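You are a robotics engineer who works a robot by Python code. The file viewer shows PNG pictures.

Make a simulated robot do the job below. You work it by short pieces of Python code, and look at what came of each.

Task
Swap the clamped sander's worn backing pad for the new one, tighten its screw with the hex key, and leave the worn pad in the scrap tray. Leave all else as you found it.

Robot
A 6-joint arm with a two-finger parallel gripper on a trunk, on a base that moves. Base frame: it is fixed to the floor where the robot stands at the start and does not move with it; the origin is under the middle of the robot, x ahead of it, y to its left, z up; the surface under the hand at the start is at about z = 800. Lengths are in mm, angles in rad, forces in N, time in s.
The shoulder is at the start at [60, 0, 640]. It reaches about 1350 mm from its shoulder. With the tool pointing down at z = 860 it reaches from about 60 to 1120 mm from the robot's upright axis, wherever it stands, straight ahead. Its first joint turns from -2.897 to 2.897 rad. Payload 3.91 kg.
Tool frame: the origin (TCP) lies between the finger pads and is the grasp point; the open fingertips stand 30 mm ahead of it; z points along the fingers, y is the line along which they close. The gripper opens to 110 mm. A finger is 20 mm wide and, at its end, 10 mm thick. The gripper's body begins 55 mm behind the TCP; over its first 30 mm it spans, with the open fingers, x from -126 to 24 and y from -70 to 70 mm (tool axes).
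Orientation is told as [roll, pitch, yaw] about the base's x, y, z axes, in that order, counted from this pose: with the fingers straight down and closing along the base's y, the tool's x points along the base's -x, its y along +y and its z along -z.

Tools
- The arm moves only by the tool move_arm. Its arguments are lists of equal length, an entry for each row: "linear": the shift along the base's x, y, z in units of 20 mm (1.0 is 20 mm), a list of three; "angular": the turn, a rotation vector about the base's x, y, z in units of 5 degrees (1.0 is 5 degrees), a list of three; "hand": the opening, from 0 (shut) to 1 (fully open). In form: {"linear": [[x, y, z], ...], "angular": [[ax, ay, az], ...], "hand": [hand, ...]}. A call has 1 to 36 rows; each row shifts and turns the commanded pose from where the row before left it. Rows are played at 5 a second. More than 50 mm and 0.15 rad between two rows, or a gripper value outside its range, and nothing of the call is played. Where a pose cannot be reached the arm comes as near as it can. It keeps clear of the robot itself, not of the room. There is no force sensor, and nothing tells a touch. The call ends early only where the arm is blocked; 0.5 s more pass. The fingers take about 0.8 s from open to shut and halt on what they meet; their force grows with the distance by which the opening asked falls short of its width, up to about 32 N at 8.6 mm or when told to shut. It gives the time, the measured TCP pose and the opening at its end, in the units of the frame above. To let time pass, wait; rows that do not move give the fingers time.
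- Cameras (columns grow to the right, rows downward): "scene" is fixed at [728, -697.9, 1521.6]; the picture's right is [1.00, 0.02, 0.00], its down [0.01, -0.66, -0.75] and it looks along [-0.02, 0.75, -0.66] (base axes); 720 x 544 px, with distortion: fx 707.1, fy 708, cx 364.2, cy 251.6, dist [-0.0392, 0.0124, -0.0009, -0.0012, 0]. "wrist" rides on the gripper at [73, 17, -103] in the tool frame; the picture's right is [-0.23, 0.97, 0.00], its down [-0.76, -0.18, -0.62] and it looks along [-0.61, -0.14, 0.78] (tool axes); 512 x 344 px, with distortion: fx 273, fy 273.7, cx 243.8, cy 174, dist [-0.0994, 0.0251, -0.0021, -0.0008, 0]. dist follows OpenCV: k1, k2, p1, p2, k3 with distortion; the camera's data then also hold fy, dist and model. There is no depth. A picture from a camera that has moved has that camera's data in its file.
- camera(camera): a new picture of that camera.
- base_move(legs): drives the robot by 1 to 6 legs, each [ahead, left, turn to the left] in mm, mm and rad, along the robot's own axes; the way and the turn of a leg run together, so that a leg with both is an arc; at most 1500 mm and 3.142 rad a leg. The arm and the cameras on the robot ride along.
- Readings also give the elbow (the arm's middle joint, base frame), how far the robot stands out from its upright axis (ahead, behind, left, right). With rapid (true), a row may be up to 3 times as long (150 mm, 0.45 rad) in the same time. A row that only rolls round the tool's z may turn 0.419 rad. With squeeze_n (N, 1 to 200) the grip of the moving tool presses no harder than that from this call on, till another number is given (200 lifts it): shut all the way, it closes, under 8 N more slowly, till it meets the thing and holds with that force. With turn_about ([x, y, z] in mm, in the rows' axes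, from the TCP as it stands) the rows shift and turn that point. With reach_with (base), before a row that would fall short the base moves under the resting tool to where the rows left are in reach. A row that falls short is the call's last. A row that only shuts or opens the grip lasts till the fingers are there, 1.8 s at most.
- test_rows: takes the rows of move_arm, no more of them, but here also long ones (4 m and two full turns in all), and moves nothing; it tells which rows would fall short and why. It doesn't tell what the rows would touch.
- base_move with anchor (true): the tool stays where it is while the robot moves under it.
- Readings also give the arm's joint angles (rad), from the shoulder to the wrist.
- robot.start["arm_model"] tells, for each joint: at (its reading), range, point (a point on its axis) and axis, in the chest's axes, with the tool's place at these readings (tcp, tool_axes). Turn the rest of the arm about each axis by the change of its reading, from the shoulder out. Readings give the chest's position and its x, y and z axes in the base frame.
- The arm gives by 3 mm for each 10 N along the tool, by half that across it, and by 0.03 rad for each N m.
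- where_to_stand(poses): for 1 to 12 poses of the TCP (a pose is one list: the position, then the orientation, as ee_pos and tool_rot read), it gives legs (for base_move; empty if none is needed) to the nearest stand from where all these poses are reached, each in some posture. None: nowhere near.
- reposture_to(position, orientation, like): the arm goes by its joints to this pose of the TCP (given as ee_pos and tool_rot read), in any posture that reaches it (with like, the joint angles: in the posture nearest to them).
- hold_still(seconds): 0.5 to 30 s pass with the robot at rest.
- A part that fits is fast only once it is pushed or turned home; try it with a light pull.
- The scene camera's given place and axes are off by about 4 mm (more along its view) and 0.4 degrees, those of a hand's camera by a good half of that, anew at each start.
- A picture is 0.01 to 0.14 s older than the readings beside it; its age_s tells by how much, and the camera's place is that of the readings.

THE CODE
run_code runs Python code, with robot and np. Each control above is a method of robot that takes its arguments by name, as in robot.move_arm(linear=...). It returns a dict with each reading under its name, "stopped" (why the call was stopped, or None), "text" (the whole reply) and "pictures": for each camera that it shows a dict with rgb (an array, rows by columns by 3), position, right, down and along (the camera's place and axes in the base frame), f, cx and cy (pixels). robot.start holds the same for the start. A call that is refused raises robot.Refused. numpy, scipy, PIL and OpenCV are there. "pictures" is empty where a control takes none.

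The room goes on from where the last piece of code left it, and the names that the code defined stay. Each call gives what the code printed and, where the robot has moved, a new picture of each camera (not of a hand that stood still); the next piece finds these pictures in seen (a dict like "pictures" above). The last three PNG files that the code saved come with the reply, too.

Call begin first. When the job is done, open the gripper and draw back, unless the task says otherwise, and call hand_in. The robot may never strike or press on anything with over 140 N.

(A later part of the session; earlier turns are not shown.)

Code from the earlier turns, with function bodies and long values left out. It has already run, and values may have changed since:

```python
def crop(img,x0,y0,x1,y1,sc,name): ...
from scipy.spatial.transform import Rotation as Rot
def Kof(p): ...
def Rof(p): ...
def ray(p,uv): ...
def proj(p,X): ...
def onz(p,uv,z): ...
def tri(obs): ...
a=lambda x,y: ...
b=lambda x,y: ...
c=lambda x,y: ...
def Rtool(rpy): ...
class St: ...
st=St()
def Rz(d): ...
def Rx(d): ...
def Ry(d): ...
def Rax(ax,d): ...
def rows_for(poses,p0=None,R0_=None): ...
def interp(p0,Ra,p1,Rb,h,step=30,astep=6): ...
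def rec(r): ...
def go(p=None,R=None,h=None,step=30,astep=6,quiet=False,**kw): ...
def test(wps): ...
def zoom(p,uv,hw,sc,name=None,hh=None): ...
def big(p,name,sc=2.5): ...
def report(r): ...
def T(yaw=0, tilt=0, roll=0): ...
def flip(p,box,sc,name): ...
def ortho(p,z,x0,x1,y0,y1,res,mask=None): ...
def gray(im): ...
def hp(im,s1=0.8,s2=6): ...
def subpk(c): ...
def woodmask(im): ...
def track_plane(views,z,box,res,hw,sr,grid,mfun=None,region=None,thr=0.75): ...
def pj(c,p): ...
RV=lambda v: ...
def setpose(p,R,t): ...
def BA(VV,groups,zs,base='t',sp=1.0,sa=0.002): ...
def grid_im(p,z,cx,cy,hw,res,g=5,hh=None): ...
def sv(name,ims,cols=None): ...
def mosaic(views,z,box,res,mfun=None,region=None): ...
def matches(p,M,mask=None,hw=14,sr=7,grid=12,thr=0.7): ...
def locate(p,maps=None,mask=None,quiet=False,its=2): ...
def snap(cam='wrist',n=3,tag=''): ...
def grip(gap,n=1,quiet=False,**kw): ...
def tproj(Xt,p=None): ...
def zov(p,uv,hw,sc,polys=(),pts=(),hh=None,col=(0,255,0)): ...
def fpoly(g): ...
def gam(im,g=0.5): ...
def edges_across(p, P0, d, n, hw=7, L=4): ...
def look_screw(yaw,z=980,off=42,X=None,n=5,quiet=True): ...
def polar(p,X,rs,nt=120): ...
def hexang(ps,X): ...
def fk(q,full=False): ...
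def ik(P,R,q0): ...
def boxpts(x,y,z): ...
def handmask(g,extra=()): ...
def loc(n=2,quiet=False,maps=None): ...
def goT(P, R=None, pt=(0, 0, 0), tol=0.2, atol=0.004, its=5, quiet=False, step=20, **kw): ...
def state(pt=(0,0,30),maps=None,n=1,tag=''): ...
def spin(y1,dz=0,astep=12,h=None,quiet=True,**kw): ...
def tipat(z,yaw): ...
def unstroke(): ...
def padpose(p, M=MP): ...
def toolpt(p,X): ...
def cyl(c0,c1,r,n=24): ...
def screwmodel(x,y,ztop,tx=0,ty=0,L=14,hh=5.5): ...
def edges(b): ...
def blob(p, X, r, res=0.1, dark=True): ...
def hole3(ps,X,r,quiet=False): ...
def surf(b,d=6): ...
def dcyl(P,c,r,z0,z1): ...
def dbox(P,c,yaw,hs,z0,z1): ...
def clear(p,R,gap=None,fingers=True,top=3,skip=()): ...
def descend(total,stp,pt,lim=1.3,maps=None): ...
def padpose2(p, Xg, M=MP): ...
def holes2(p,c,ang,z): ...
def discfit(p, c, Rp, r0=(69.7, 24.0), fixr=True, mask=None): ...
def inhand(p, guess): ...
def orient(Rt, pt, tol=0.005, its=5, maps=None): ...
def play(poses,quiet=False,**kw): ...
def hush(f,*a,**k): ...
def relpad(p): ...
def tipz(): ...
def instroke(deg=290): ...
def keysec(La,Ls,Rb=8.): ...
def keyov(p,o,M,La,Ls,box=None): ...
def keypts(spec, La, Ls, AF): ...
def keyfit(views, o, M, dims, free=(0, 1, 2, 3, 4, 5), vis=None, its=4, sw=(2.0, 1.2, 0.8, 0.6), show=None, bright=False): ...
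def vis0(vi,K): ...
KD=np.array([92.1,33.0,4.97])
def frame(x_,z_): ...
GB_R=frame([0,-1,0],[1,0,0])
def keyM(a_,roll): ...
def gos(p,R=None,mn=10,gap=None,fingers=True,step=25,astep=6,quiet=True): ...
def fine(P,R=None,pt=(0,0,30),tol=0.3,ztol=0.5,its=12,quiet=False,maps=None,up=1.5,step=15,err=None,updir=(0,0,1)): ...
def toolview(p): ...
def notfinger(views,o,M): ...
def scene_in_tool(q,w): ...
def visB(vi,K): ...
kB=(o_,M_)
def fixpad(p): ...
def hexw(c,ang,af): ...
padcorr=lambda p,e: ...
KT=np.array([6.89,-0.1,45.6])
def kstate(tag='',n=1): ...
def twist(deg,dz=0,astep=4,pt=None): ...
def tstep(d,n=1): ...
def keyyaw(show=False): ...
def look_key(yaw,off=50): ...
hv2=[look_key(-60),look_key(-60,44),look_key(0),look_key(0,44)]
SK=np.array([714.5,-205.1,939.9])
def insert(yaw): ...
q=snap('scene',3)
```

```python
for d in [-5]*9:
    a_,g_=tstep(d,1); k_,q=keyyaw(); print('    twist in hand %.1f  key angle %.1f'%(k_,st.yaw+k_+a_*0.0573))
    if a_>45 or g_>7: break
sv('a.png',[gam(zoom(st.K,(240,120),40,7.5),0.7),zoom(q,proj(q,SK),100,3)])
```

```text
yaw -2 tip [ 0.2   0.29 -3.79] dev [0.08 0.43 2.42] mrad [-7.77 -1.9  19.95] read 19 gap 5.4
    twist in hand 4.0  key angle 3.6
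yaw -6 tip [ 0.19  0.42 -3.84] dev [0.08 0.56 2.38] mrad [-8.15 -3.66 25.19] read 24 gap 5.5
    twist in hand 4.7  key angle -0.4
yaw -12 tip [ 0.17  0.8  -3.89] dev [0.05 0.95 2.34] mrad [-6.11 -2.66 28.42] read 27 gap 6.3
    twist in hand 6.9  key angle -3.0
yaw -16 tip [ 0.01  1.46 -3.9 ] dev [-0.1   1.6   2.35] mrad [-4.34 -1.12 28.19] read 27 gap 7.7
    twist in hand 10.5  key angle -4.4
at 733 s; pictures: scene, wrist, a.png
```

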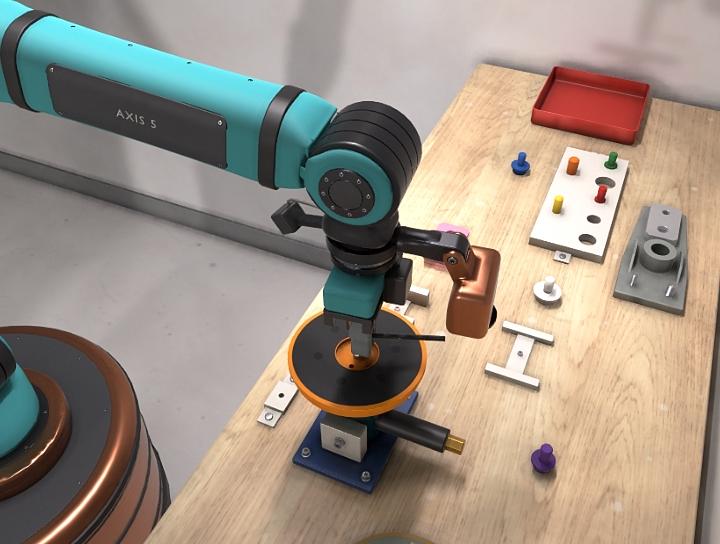

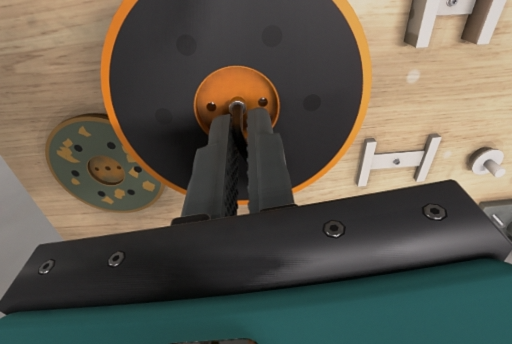

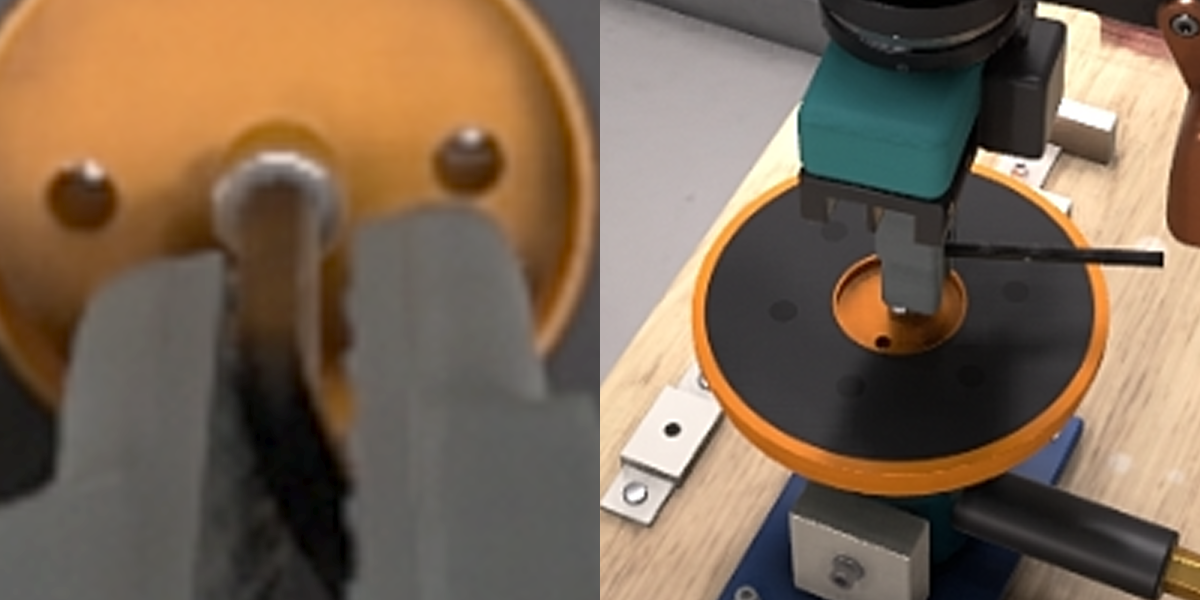

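```python
for d in (6,5,3):
    twist(d); st.K=fixpad(loc(2,True)); print(st.yaw,'gap',st.last['finger_gap'],'twist',keyyaw()[0],Rot.from_matrix(st.K['R']@st.R.T).as_rotvec()*1e3)
e,dev=kstate('unloaded',3)
ko=st.K['P']+st.K['R']@kB[0]; kM=st.K['R']@kB[1]; q0=snap('scene',3)
grip(7.5,2); q1_=snap('scene',3); kstate('open',2)
sv('a.png',[zov(q,proj(q,SK)+[35,-15],75,5,keyov(q,ko,kM,*KD[:2])[:1],hh=45) for q in (q0,q1_)]+[gam(zoom(st.K,(240,120),75,5,hh=45),0.7)],2)
```

```text
-10.5 gap 5.6 twist 5.500000000000433 [-9.87  4.51 19.66]
-5.5 gap 4.5 twist 2.2000000000003865 [-7.77  5.64  5.31]
-2.5 gap 4.1 twist 0.5000000000003624 [-2.75  5.78  1.59]
unloaded tip-socket [-1.09 -0.09 -4.04] dev [-1.21  0.05  2.21] mrad [-2.74  5.9   1.58] gap 4.1
t 735.8 pos [ 720.2 -206.2  977.7] err [-0.77  1.12  4.62] aerr [-0.32  0.28  0.33] gap 6.8 q [0.305, 0.164, 0.0, 1.548, 0.007, 1.44, -0.265] 
open tip-socket [-1.15  0.31 -7.64] dev [-1.27  0.45 -1.4 ] mrad [-4.27  5.76  4.32] gap 6.8
at 736 s; pictures: scene, wrist, a.png
```

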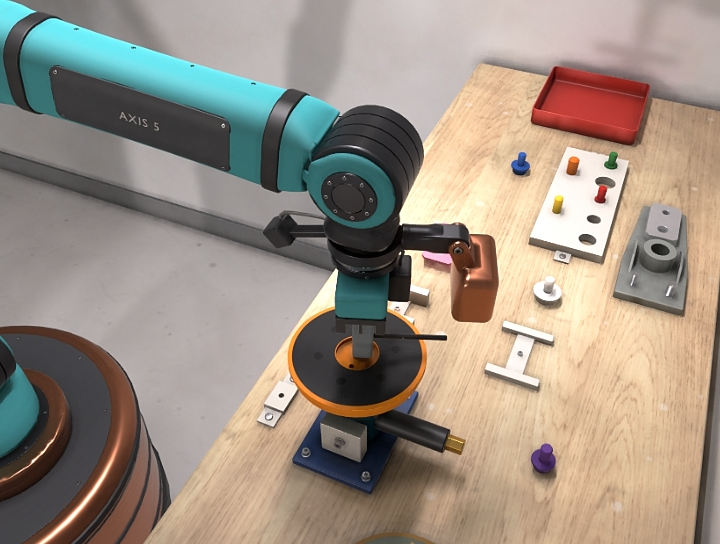

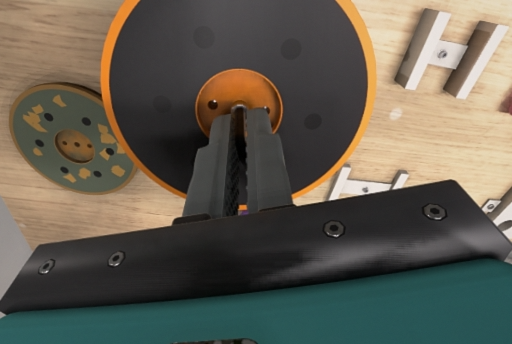

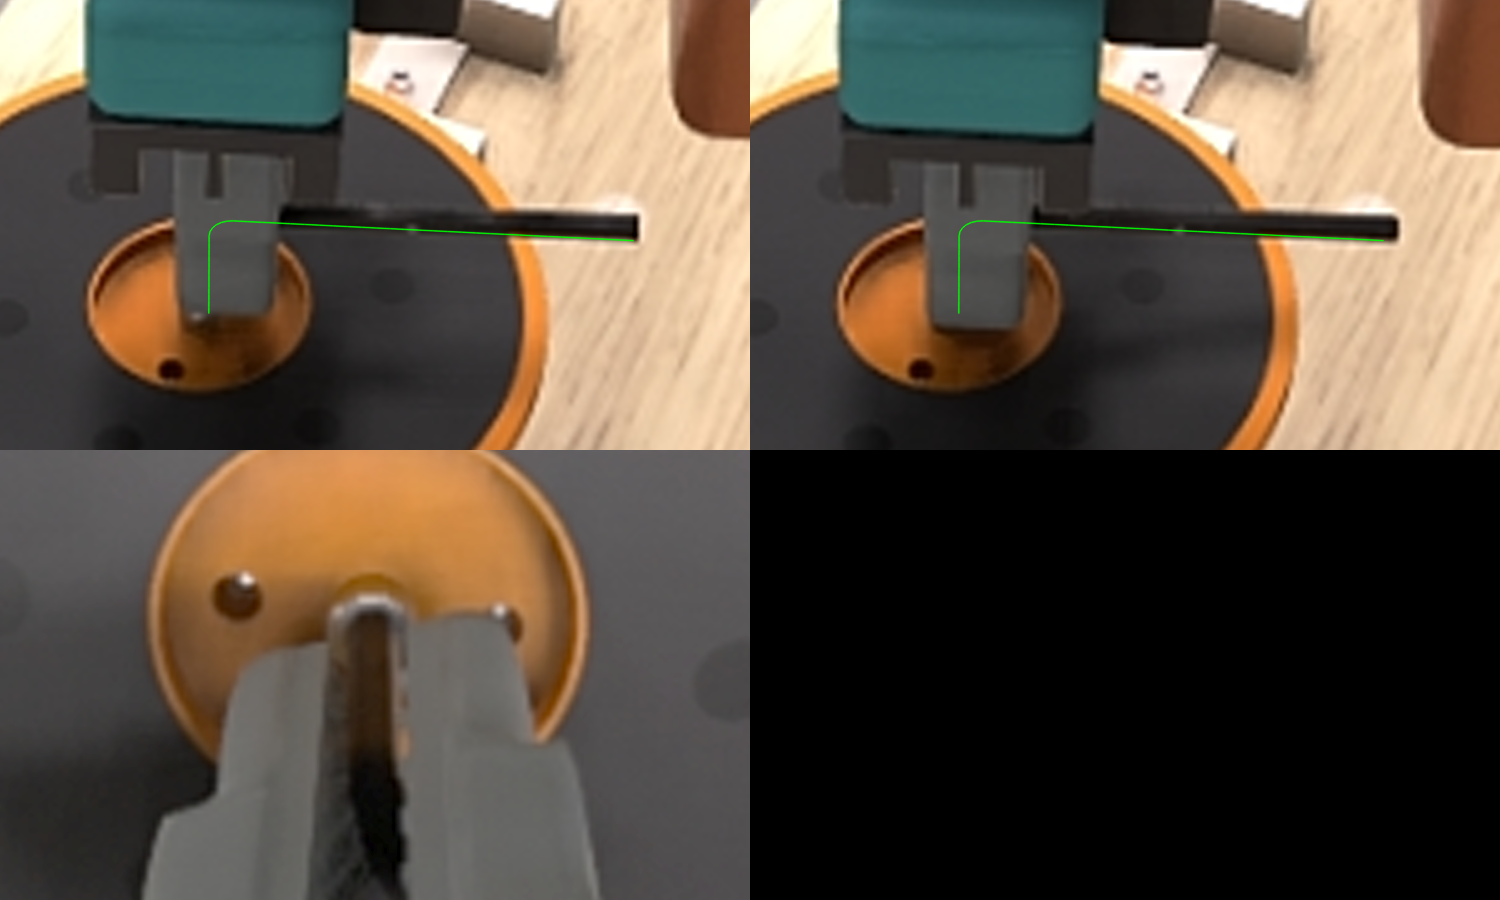

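```python
grip(11,2,True); st.extra=()
go(st.p-st.R[:,0]*42,step=7,quiet=True); wk=fixpad(loc(4)); sk=snap('scene',4)
go(st.p-st.R[:,0]*24,step=7,quiet=True); wk2=fixpad(loc(4)); sk2=snap('scene',4)
kM0=kM.copy(); ko0=np.r_[SK[:2],936.3]-kM0[:,0]*33
sv('a.png',[zov(dict(rgb=gam(q['rgb'],0.6)),proj(q,SK)+[35,-15],75,5,keyov(q,ko0,kM0,*KD[:2]),hh=60) for q in (sk,sk2)]+[zov(dict(rgb=gam(w['rgb'],0.6)),(230,60),75,5,keyov(w,ko0,kM0,*KD[:2]),hh=60) for w in (wk,wk2)],2)
```

```text
loc 554 [225] px 0.08 P [ 763.58 -208.77  978.31] -cmd [0.66 0.43 5.49] [-2.24  7.25  4.53] sd [0.19 0.18 0.14]
  loc 556 [287] px 0.07 P [ 785.78 -208.22  978.41] -cmd [-1.12  2.06  5.75] [-2.05  9.82  4.86] sd [0.16 0.14 0.11]
at 739 s; pictures: scene, wrist, a.png
```

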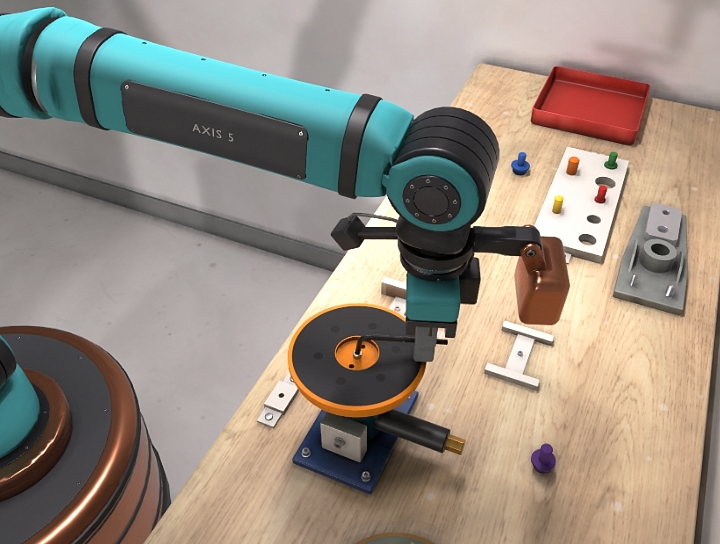

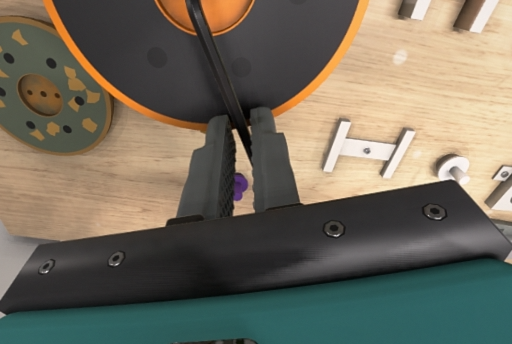

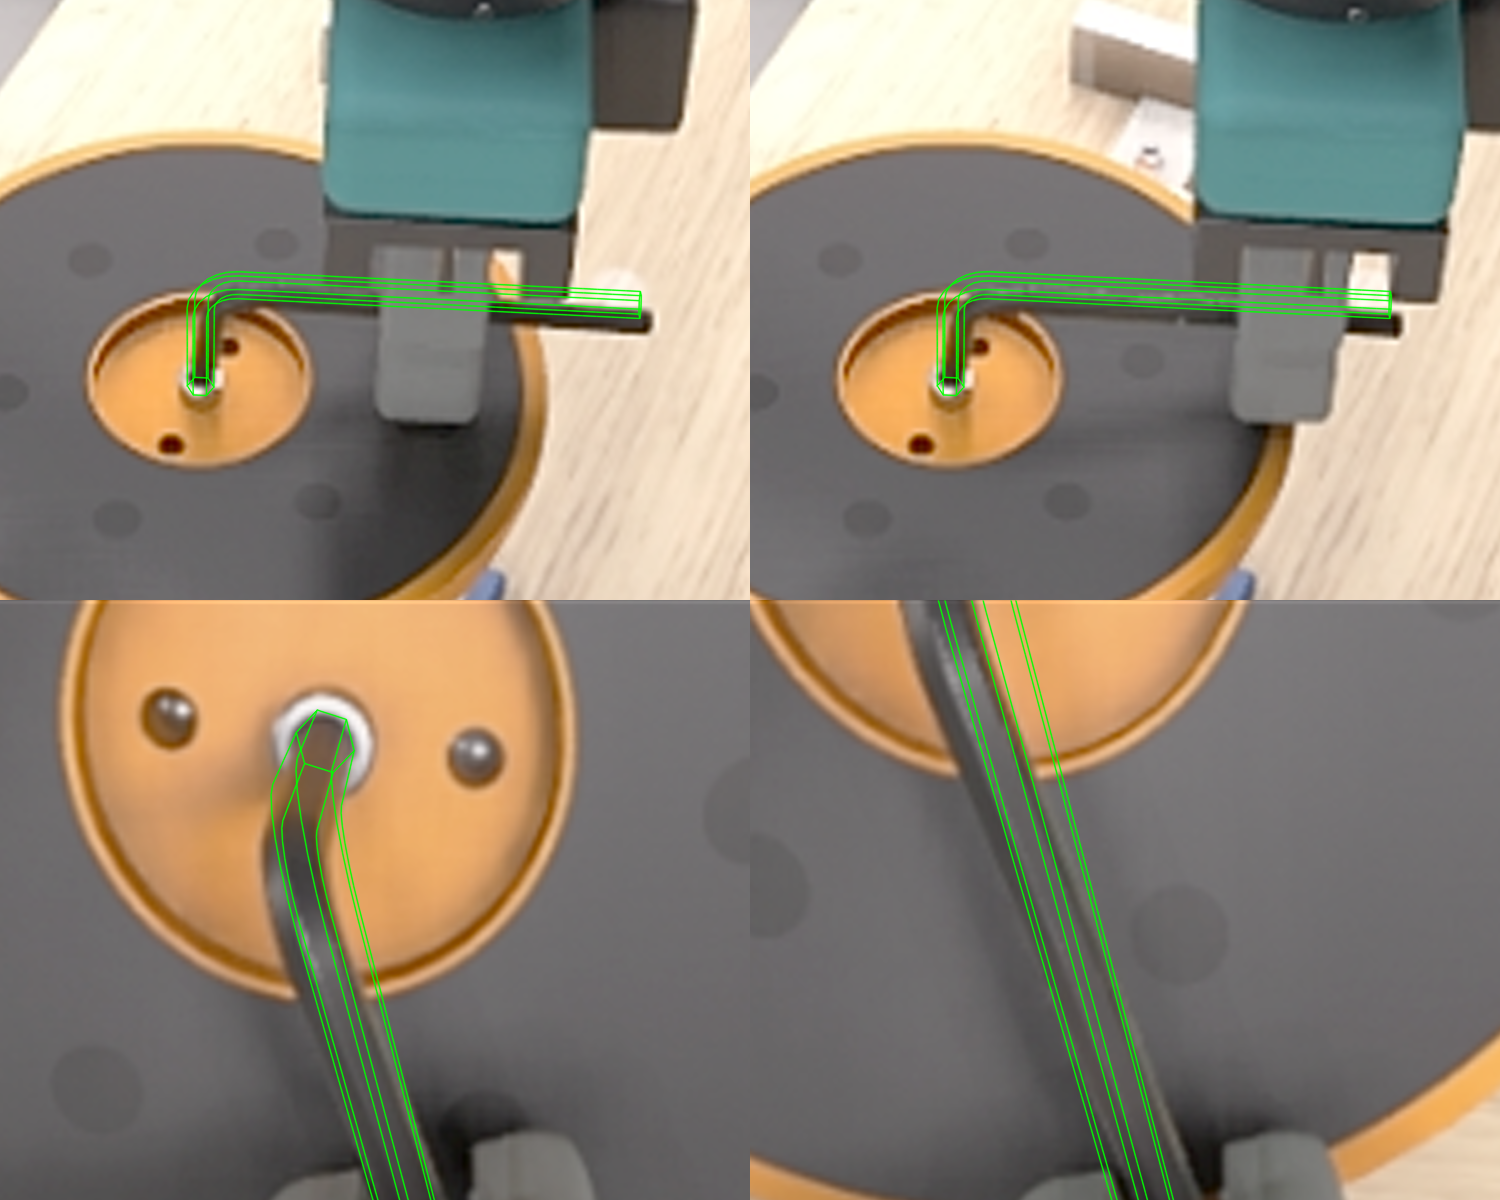

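```python
tipw=np.r_[SK[:2],936.3]
M1=Rx(3.5)@Ry(4.5)@kM0; M1=Rz(2)@M1; o1=tipw-M1[:,0]*33
def visS(vi,K):
    ok=K[:,0]<27
    return ok&[(K[:,1]<38),(K[:,1]<56),(K[:,1]<20)|(K[:,1]>75),(K[:,1]<20)|(K[:,1]>84)][vi]
o1,M1,_=keyfit([wk,wk2,sk,sk2],o1,M1,KD,vis=visS,sw=(2,1.5,1,0.8,0.6),its=5)
print('tip',o1+M1[:,0]*33,'rot vs upright',np.degrees(Rot.from_matrix(M1@kM0.T).as_rotvec()))
print('key in tool',wk2['R'].T@(o1+M1[:,1]*70-wk2['P']),wk2['R'].T@M1[:,1])
sv('a.png',[zov(dict(rgb=gam(q['rgb'],0.6)),proj(q,SK)+[35,-15],75,5,keyov(q,o1,M1,*KD[:2]),hh=60) for q in (sk,sk2)]+[zov(dict(rgb=gam(w['rgb'],0.6)),(230,60),75,5,keyov(w,o1,M1,*KD[:2]),hh=60) for w in (wk,wk2)],2)
```

```text
key o [ 718.07 -207.8   968.45] dims [92.1  33.    4.97] n [22, 43, 35] res 0.21 s [-0.104, 0.107, -0.989] a [0.995, 0.025, -0.102]
tip [ 714.65 -204.27  935.81] rot vs upright [6.48 5.44 3.48]
key in tool [-2.13  1.68 17.1 ] [-0.99  0.06  0.09]
at 739 s; pictures: a.png
```

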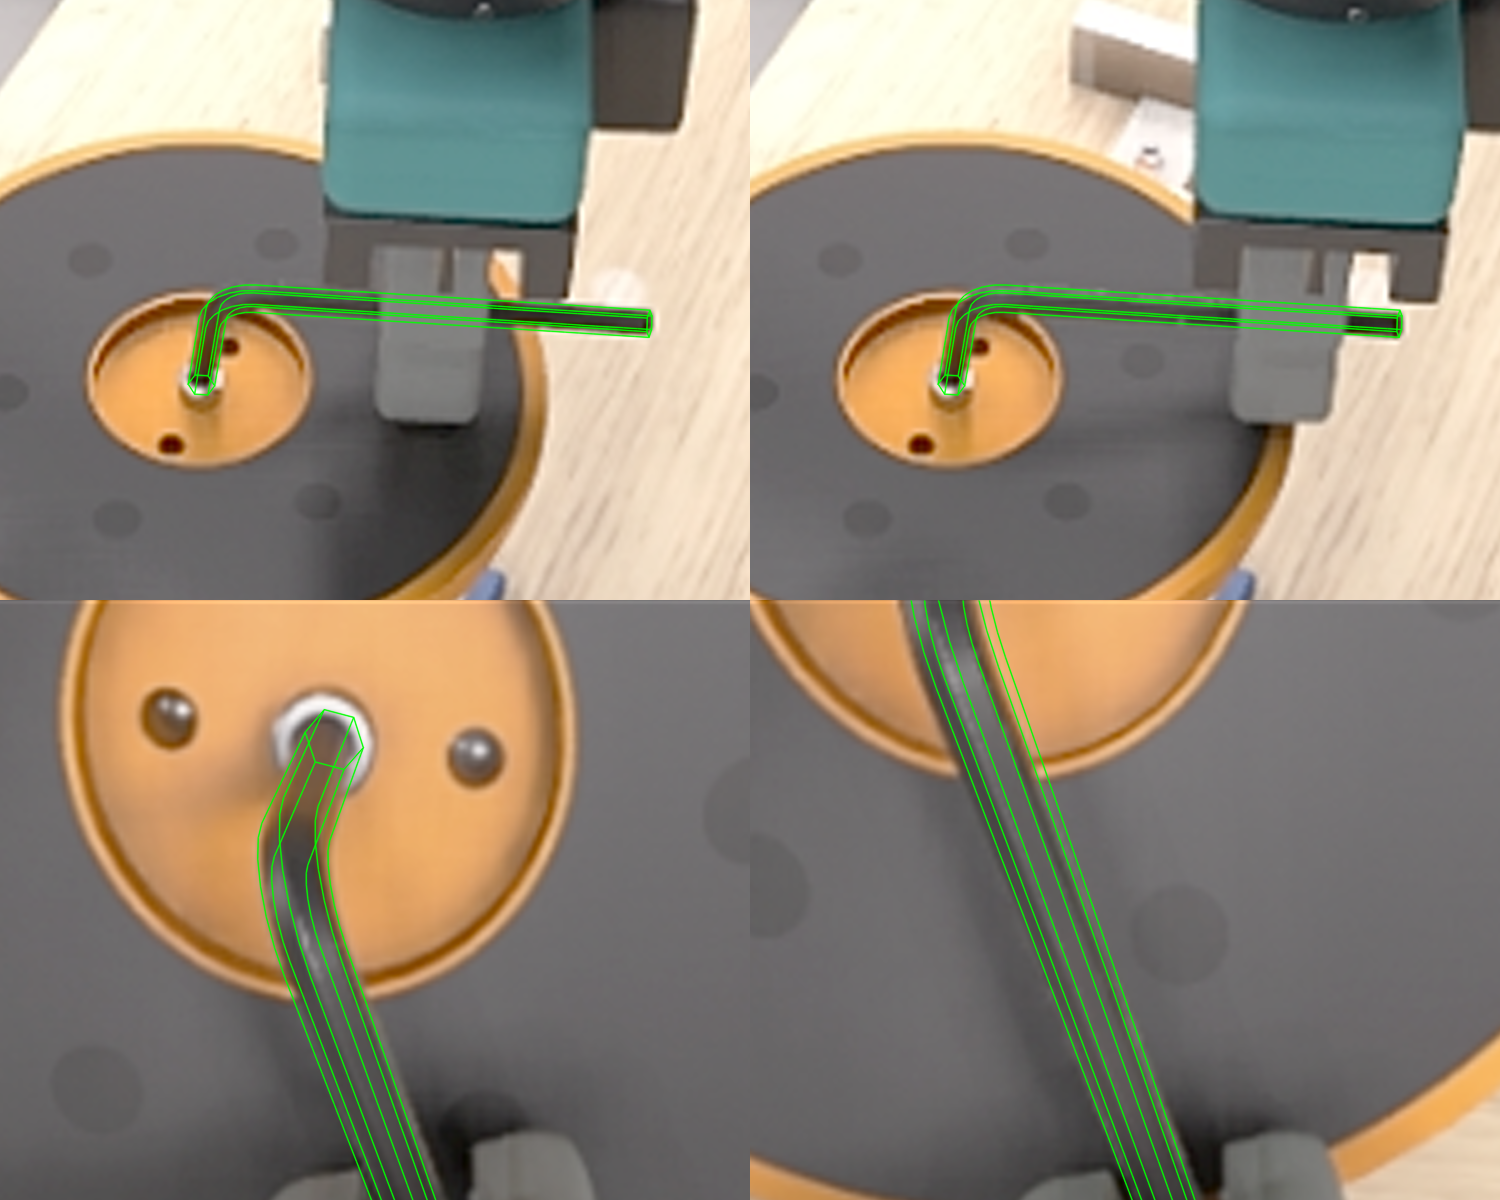

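```python
yaw0=-2.0; Ru=T(yaw0,0); KT2=np.array([70,0.3,46.]); Pu=tipw-Ru@KT2; piv=tipw+[0,0,1.5]
D=Rax(Rz(yaw0)@[0,1,0],5.5); Rd=D@Ru; Pd=piv+D@(Pu-piv); print(Pd,clear(Pd,Rd,11))
st.off=wk2['P']-st.p; ao=Rot.from_matrix(wk2['R']@st.R.T).as_rotvec(); AO=RV(-np.array([-0.002,0.005,0.003]))
go(Pd-st.off,AO@Rd,step=3,astep=2,quiet=True); p=fine(Pd+Rd@[0,0,17],None,[0,0,17],tol=0.5,ztol=0.6,its=5,err=padcorr)
grip(0,4); st.extra=(boxpts((-25,75),(-4,4),(8,18)),boxpts((65,75),(-4,4),(8,48)))
g_=fixpad(loc(3)); sg=snap('scene',3)
c_=st.p+st.R@(KT2-[0,0,1.5]); Dn=D.T; Rn=Dn@st.R
play([(c_-Rax(Rz(yaw0)@[0,1,0],-5.5*i/5)@st.R@(KT2-[0,0,1.5]),Rax(Rz(yaw0)@[0,1,0],-5.5*i/5)@st.R,0) for i in range(1,6)])
st.yaw=yaw0; u_=fixpad(loc(3)); su=snap('scene',3); kC=(KT2-[0,0,33],GB_R.T)
def kw(p): return p['P']+p['R']@kC[0],p['R']@kC[1]
print('tip-socket',u_['P']+u_['R']@KT2-tipw)
sv('a.png',[zov(dict(rgb=gam(q['rgb'],0.6)),proj(q,SK)+[35,-15],75,5,keyov(q,*kw(w),*KD[:2]),hh=60) for q,w in ((sg,g_),(su,u_))]+[zov(dict(rgb=gam(w['rgb'],0.6)),(230,60),75,5,keyov(w,*kw(w),*KD[:2]),hh=60) for w in (g_,u_)],2)
```

```text
[ 788.39 -207.98  975.39] [(4.3, 'fing', 'spad'), (18.4, 'fing', 'sander'), (59.6, 'fing', 'handle')]
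  fine 1 err [ 0.09  0.11 -0.07] mrad [ 3.67  1.85 -0.92] n 256 off [-0.22  2.61  6.14]
t 743.0 pos [ 788.6 -208.7  974.9] err [-0.01  1.82  5.72] aerr [ 0.04 -0.06  0.67] gap 4.1 q [0.276, 0.304, 0.0, 1.367, -0.017, 1.555, -0.248] 
  loc 560 [272] px 0.06 P [ 788.38 -208.67  975.88] -cmd [-0.23  1.85  6.69] [ 2.03 -1.04 11.03] sd [0.17 0.13 0.11]
t 744.6 pos [ 784.1 -209.9  981.7] err [-0.54  0.48  5.62] aerr [-0.25  0.18  0.1 ] gap 3.7 q [0.281, 0.265, 0.0, 1.407, -0.002, 1.463, -0.246] 
  loc 562 [333] px 0.07 P [ 784.88 -209.48  981.67] -cmd [0.24 0.9  5.59] [-3.93  3.27  1.71] sd [0.15 0.13 0.11]
tip-socket [ 0.5  -1.15 -0.67]
at 745 s; pictures: scene, wrist, a.png
```

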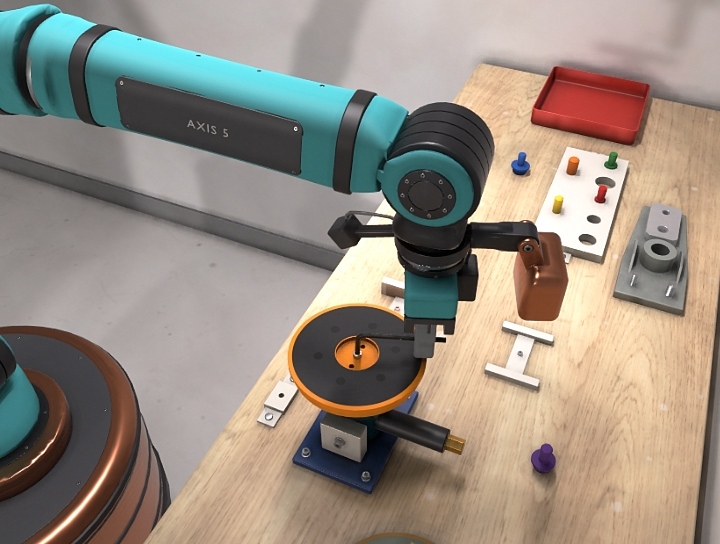

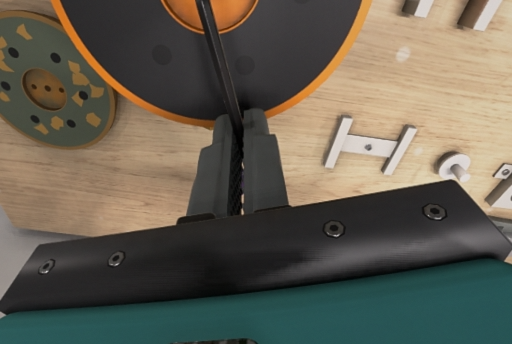

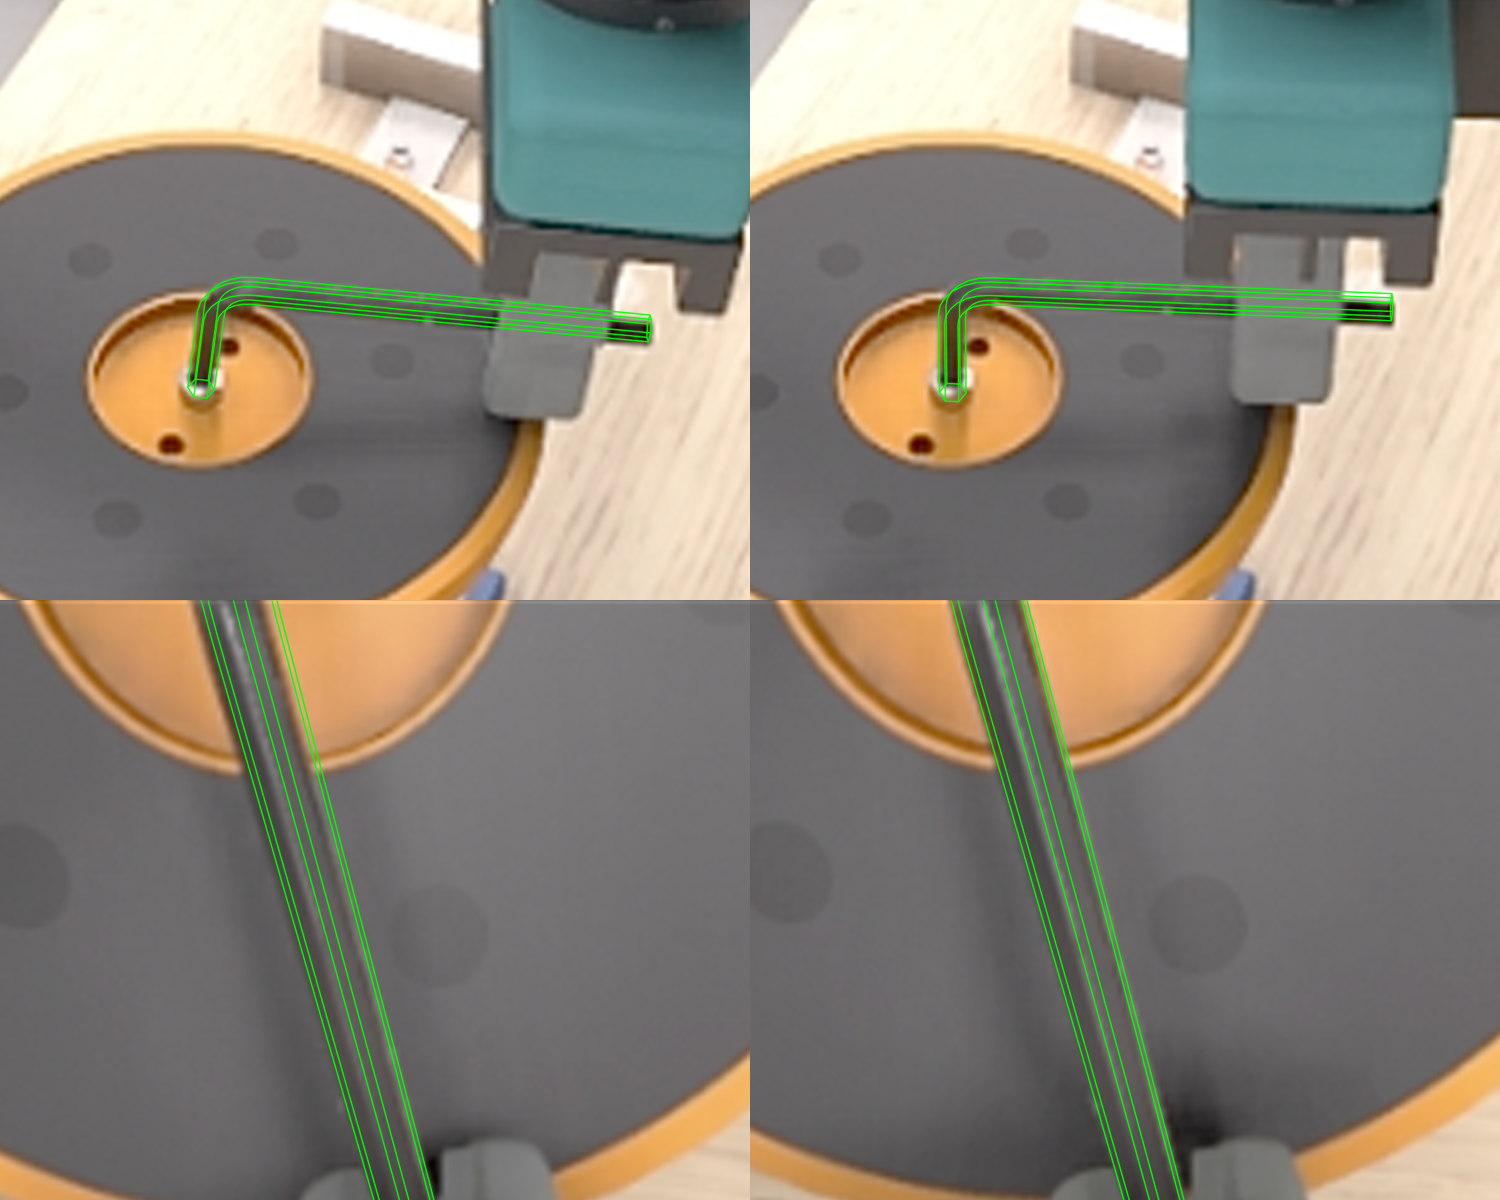

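```python
st.off=np.array([0.2,1.5,5.7]); KT=KT2.copy()
cen=tipw-st.off-[0,0,0.8]; go(cen-st.R@KT,quiet=True)
OL=[]
def ostep(d,n=1):
    twist(d,astep=2); p=loc(n,True); st.K=p
    dev=p['P']+p['R']@[0,0,13]-(st.p+st.R@[0,0,13])-st.off; t_=st.R@[0,1,0]; r_=-st.R@[1,0,0]
    a_=Rot.from_matrix(p['R']@st.R.T).as_rotvec()*1e3; F=dev@t_*6.7; Tq=F*0.07+(a_[2]-2.3)/30
    X=p['P']+p['R']@KT-tipw
    print('yaw %.0f F %.1f N couple %.2f T %.2f | rad %.1f z %.1f | tip t %.1f r %.1f z %.1f gap %.1f'%(st.yaw,F,(a_[2]-2.3)/30,Tq,dev@r_,dev[2],X@t_,X@r_,X[2],st.last['finger_gap'])); OL.append((st.yaw,F,a_[2],Tq)); return Tq,st.last['finger_gap'],X
ims=[]
for d in [-3,-3,-3,-3,-4,-6,-6]:
    Tq,g_,X=ostep(d); q=snap('scene',2); ims.append(gam(zoom(q,proj(q,SK)+[25,-5],55,3.5),0.7))
    if Tq>1.8 or g_>6.5: break
sv('a.png',ims,4)
```

```text
yaw -5 F 3.7 N couple 0.37 T 0.63 | rad 0.4 z 0.6 | tip t -0.4 r 0.3 z -0.0 gap 3.6
yaw -8 F 7.1 N couple 0.41 T 0.91 | rad 0.2 z 1.5 | tip t -0.0 r 0.1 z 0.8 gap 3.6
yaw -11 F 7.9 N couple 0.47 T 1.02 | rad -0.0 z 1.6 | tip t 0.0 r -0.1 z 1.0 gap 3.6
yaw -14 F 11.9 N couple 0.49 T 1.32 | rad -0.1 z 1.9 | tip t 0.5 r -0.1 z 1.1 gap 4.1
yaw -18 F 12.6 N couple 0.63 T 1.51 | rad -0.1 z 1.5 | tip t 0.5 r -0.1 z 0.7 gap 4.1
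yaw -24 F 10.0 N couple 0.40 T 1.10 | rad 0.1 z 1.7 | tip t 0.6 r -0.0 z 1.0 gap 4.1
yaw -30 F 19.2 N couple 0.79 T 2.13 | rad 0.0 z 1.3 | tip t 1.2 r -0.0 z 0.6 gap 4.2
at 751 s; pictures: scene, wrist, a.png
```

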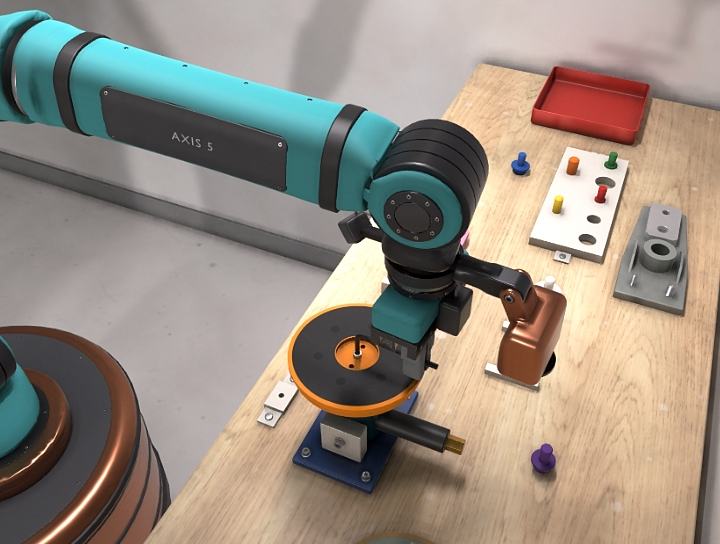

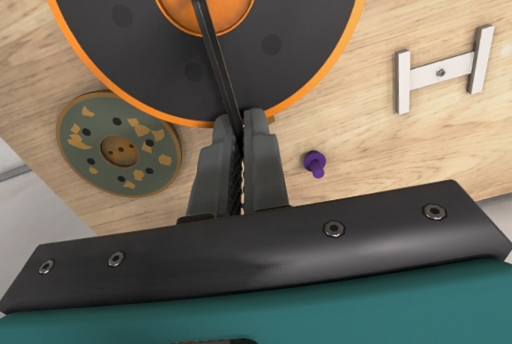

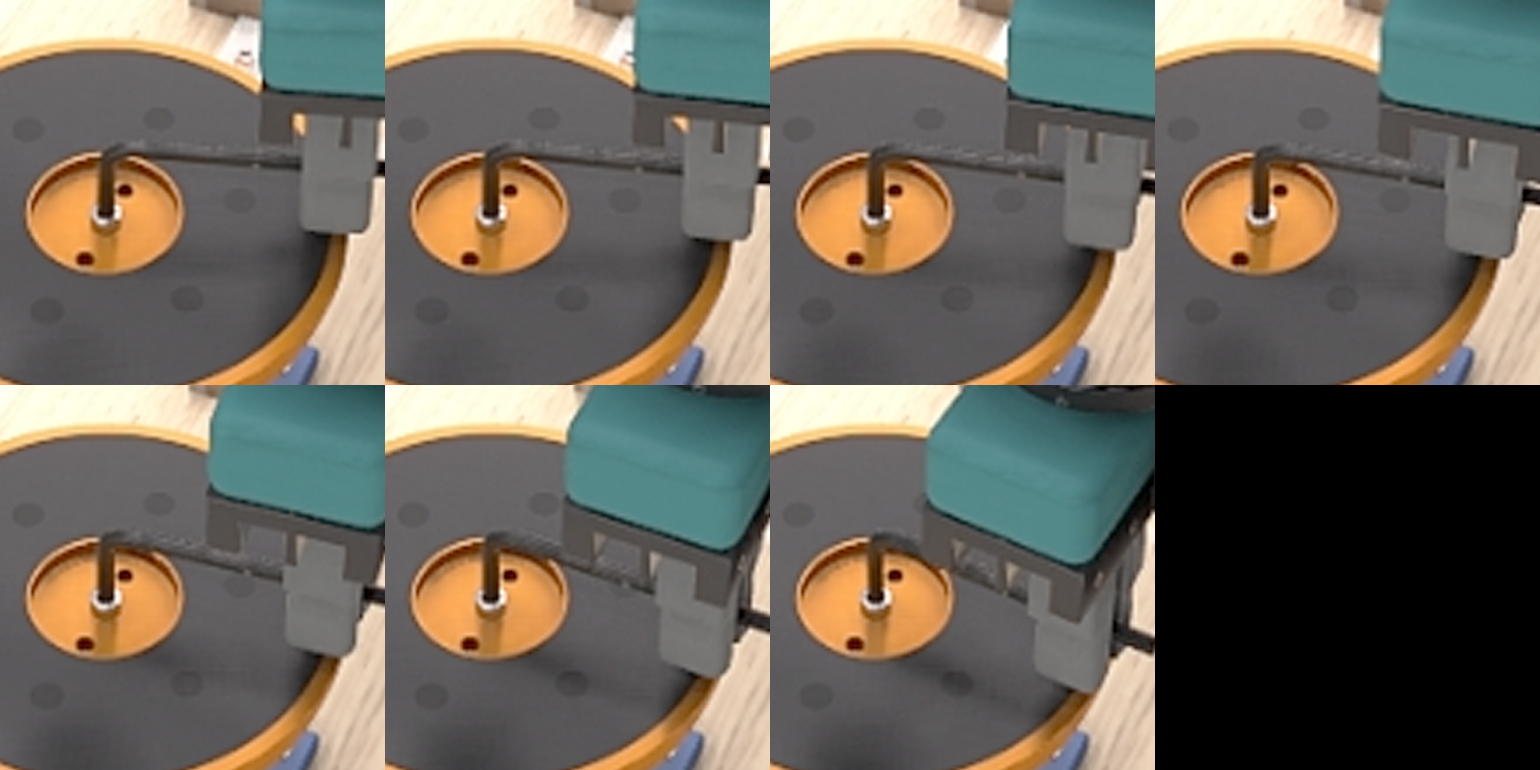

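```python
ims=[]
for d in [-2]*6:
    Tq,g_,X=ostep(d); q=snap('scene',2); ims.append(gam(zoom(q,proj(q,SK)+[25,-5],55,3.5),0.7))
    if Tq>3.0 or g_>6.5: break
sv('a.png',ims,3)
```

```text
yaw -32 F 34.7 N couple 0.97 T 3.40 | rad -0.3 z 1.5 | tip t 3.0 r -0.3 z 0.7 gap 4.7
at 752 s; pictures: scene, wrist, a.png
```

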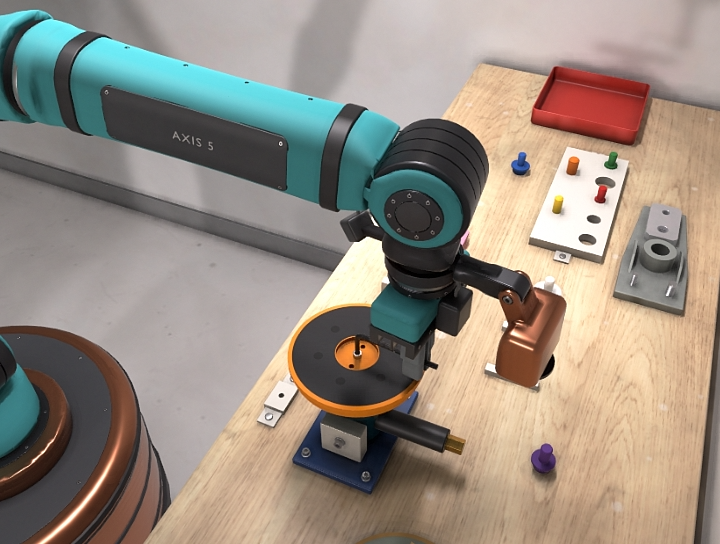

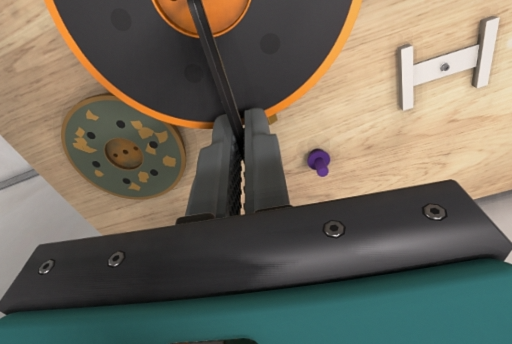

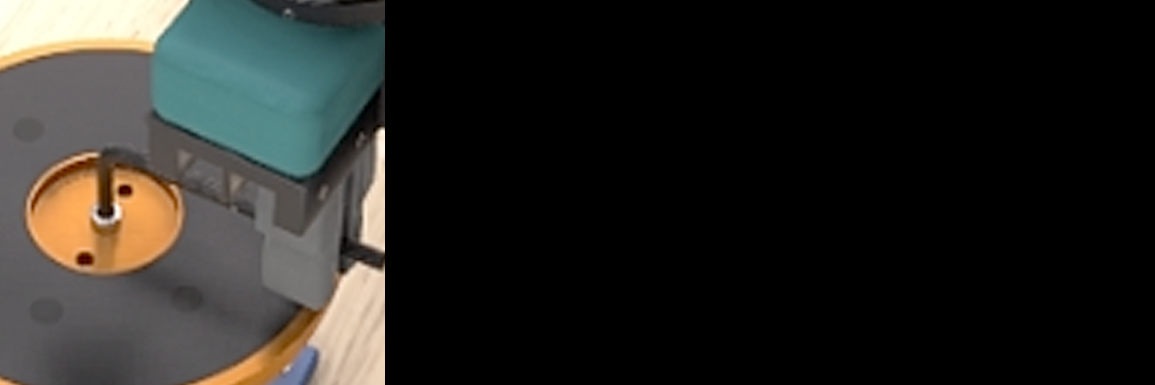

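```python
for d in (2,2,1.5,1.5,1.5):
    Tq,g_,X=ostep(d)
    if Tq<0.25: break
ims=[]
for dz in (2,2,2.5,4):
    go(st.p+[0,0,dz],step=1.2,quiet=True); p=loc(2,True); print(p['P']+p['R']@KT-tipw,p['P']-st.p-st.off,st.last['finger_gap'])
    q=snap('scene',2); ims.append(gam(zoom(q,proj(q,SK)+[25,-5],55,3.5),0.7))
sv('a.png',ims,4)
```

```text
yaw -30 F 18.3 N couple 0.49 T 1.77 | rad -0.1 z 1.6 | tip t 1.7 r -0.1 z 0.9 gap 4.1
yaw -28 F 3.9 N couple 0.14 T 0.42 | rad 0.1 z 1.4 | tip t 0.3 r -0.0 z 0.8 gap 3.6
yaw -26 F -2.8 N couple 0.08 T -0.12 | rad 0.2 z 1.2 | tip t -0.8 r 0.1 z 0.8 gap 3.7
[-0.36 -0.65  0.74] [ 0.06 -0.45 -0.89] 3.7
[-0.2 -0.5  1. ] [ 0.03 -0.2  -2.32] 4.0
[-1.09  0.02  3.34] [-0.68  0.25 -2.75] 4.0
[-1.61  0.24  5.  ] [-1.05  0.62 -5.19] 4.0
at 757 s; pictures: scene, wrist, a.png
```

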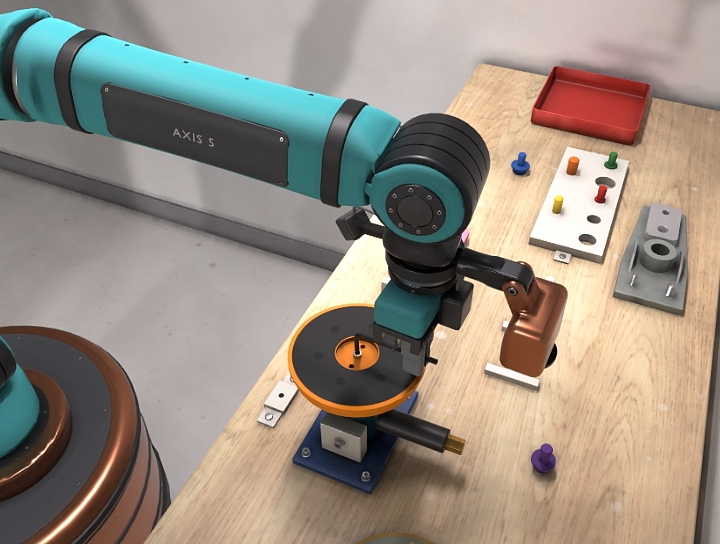

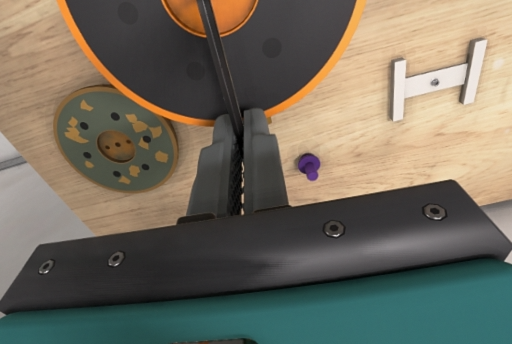

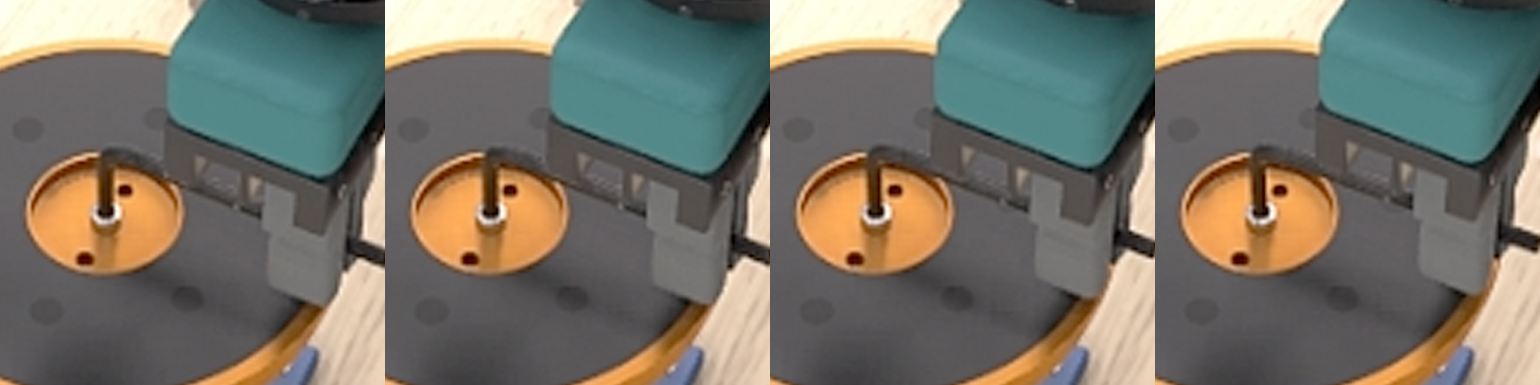

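```python
go(st.p-[0,0,6.5],step=1.5,quiet=True); p=loc(2,True); print(p['P']+p['R']@KT-tipw,p['P']-st.p-st.off,st.last['finger_gap'])
grip(11,3,True); st.extra=(); w0_=fixpad(loc(3)); st.off=w0_['P']-st.p
go(st.p+st.R[:,0]*24-[0,0,st.p[2]+st.off[2]-979],step=6,quiet=True); wk=fixpad(loc(4)); sk=snap('scene',4)
M1=T(st.yaw,0)@GB_R.T; M1=Rax(Rz(st.yaw)@[0,1,0],2)@M1; o1=tipw-M1[:,0]*33
sv('a.png',[zov(dict(rgb=gam(sk['rgb'],0.6)),proj(sk,SK)+[35,5],75,5,keyov(sk,o1,M1,*KD[:2]),hh=60)]+[zov(dict(rgb=gam(w['rgb'],0.6)),(230,60),75,5,keyov(w,o1,M1,*KD[:2]),hh=60) for w in (wk,w0_)],2)
```

```text
[-1.86  0.23  5.4 ] [-1.13  0.5   1.38] 4.0
  loc 592 [343] px 0.08 P [ 776.66 -237.33  984.87] -cmd [0.19 0.94 4.72] [0.96 6.85 1.67] sd [0.11 0.15 0.07]
  loc 593 [277] px 0.08 P [ 754.9  -227.02  978.46] -cmd [-0.12  0.49  4.7 ] [0.83 7.29 1.7 ] sd [0.1  0.16 0.06]
at 760 s; pictures: scene, wrist, a.png
```

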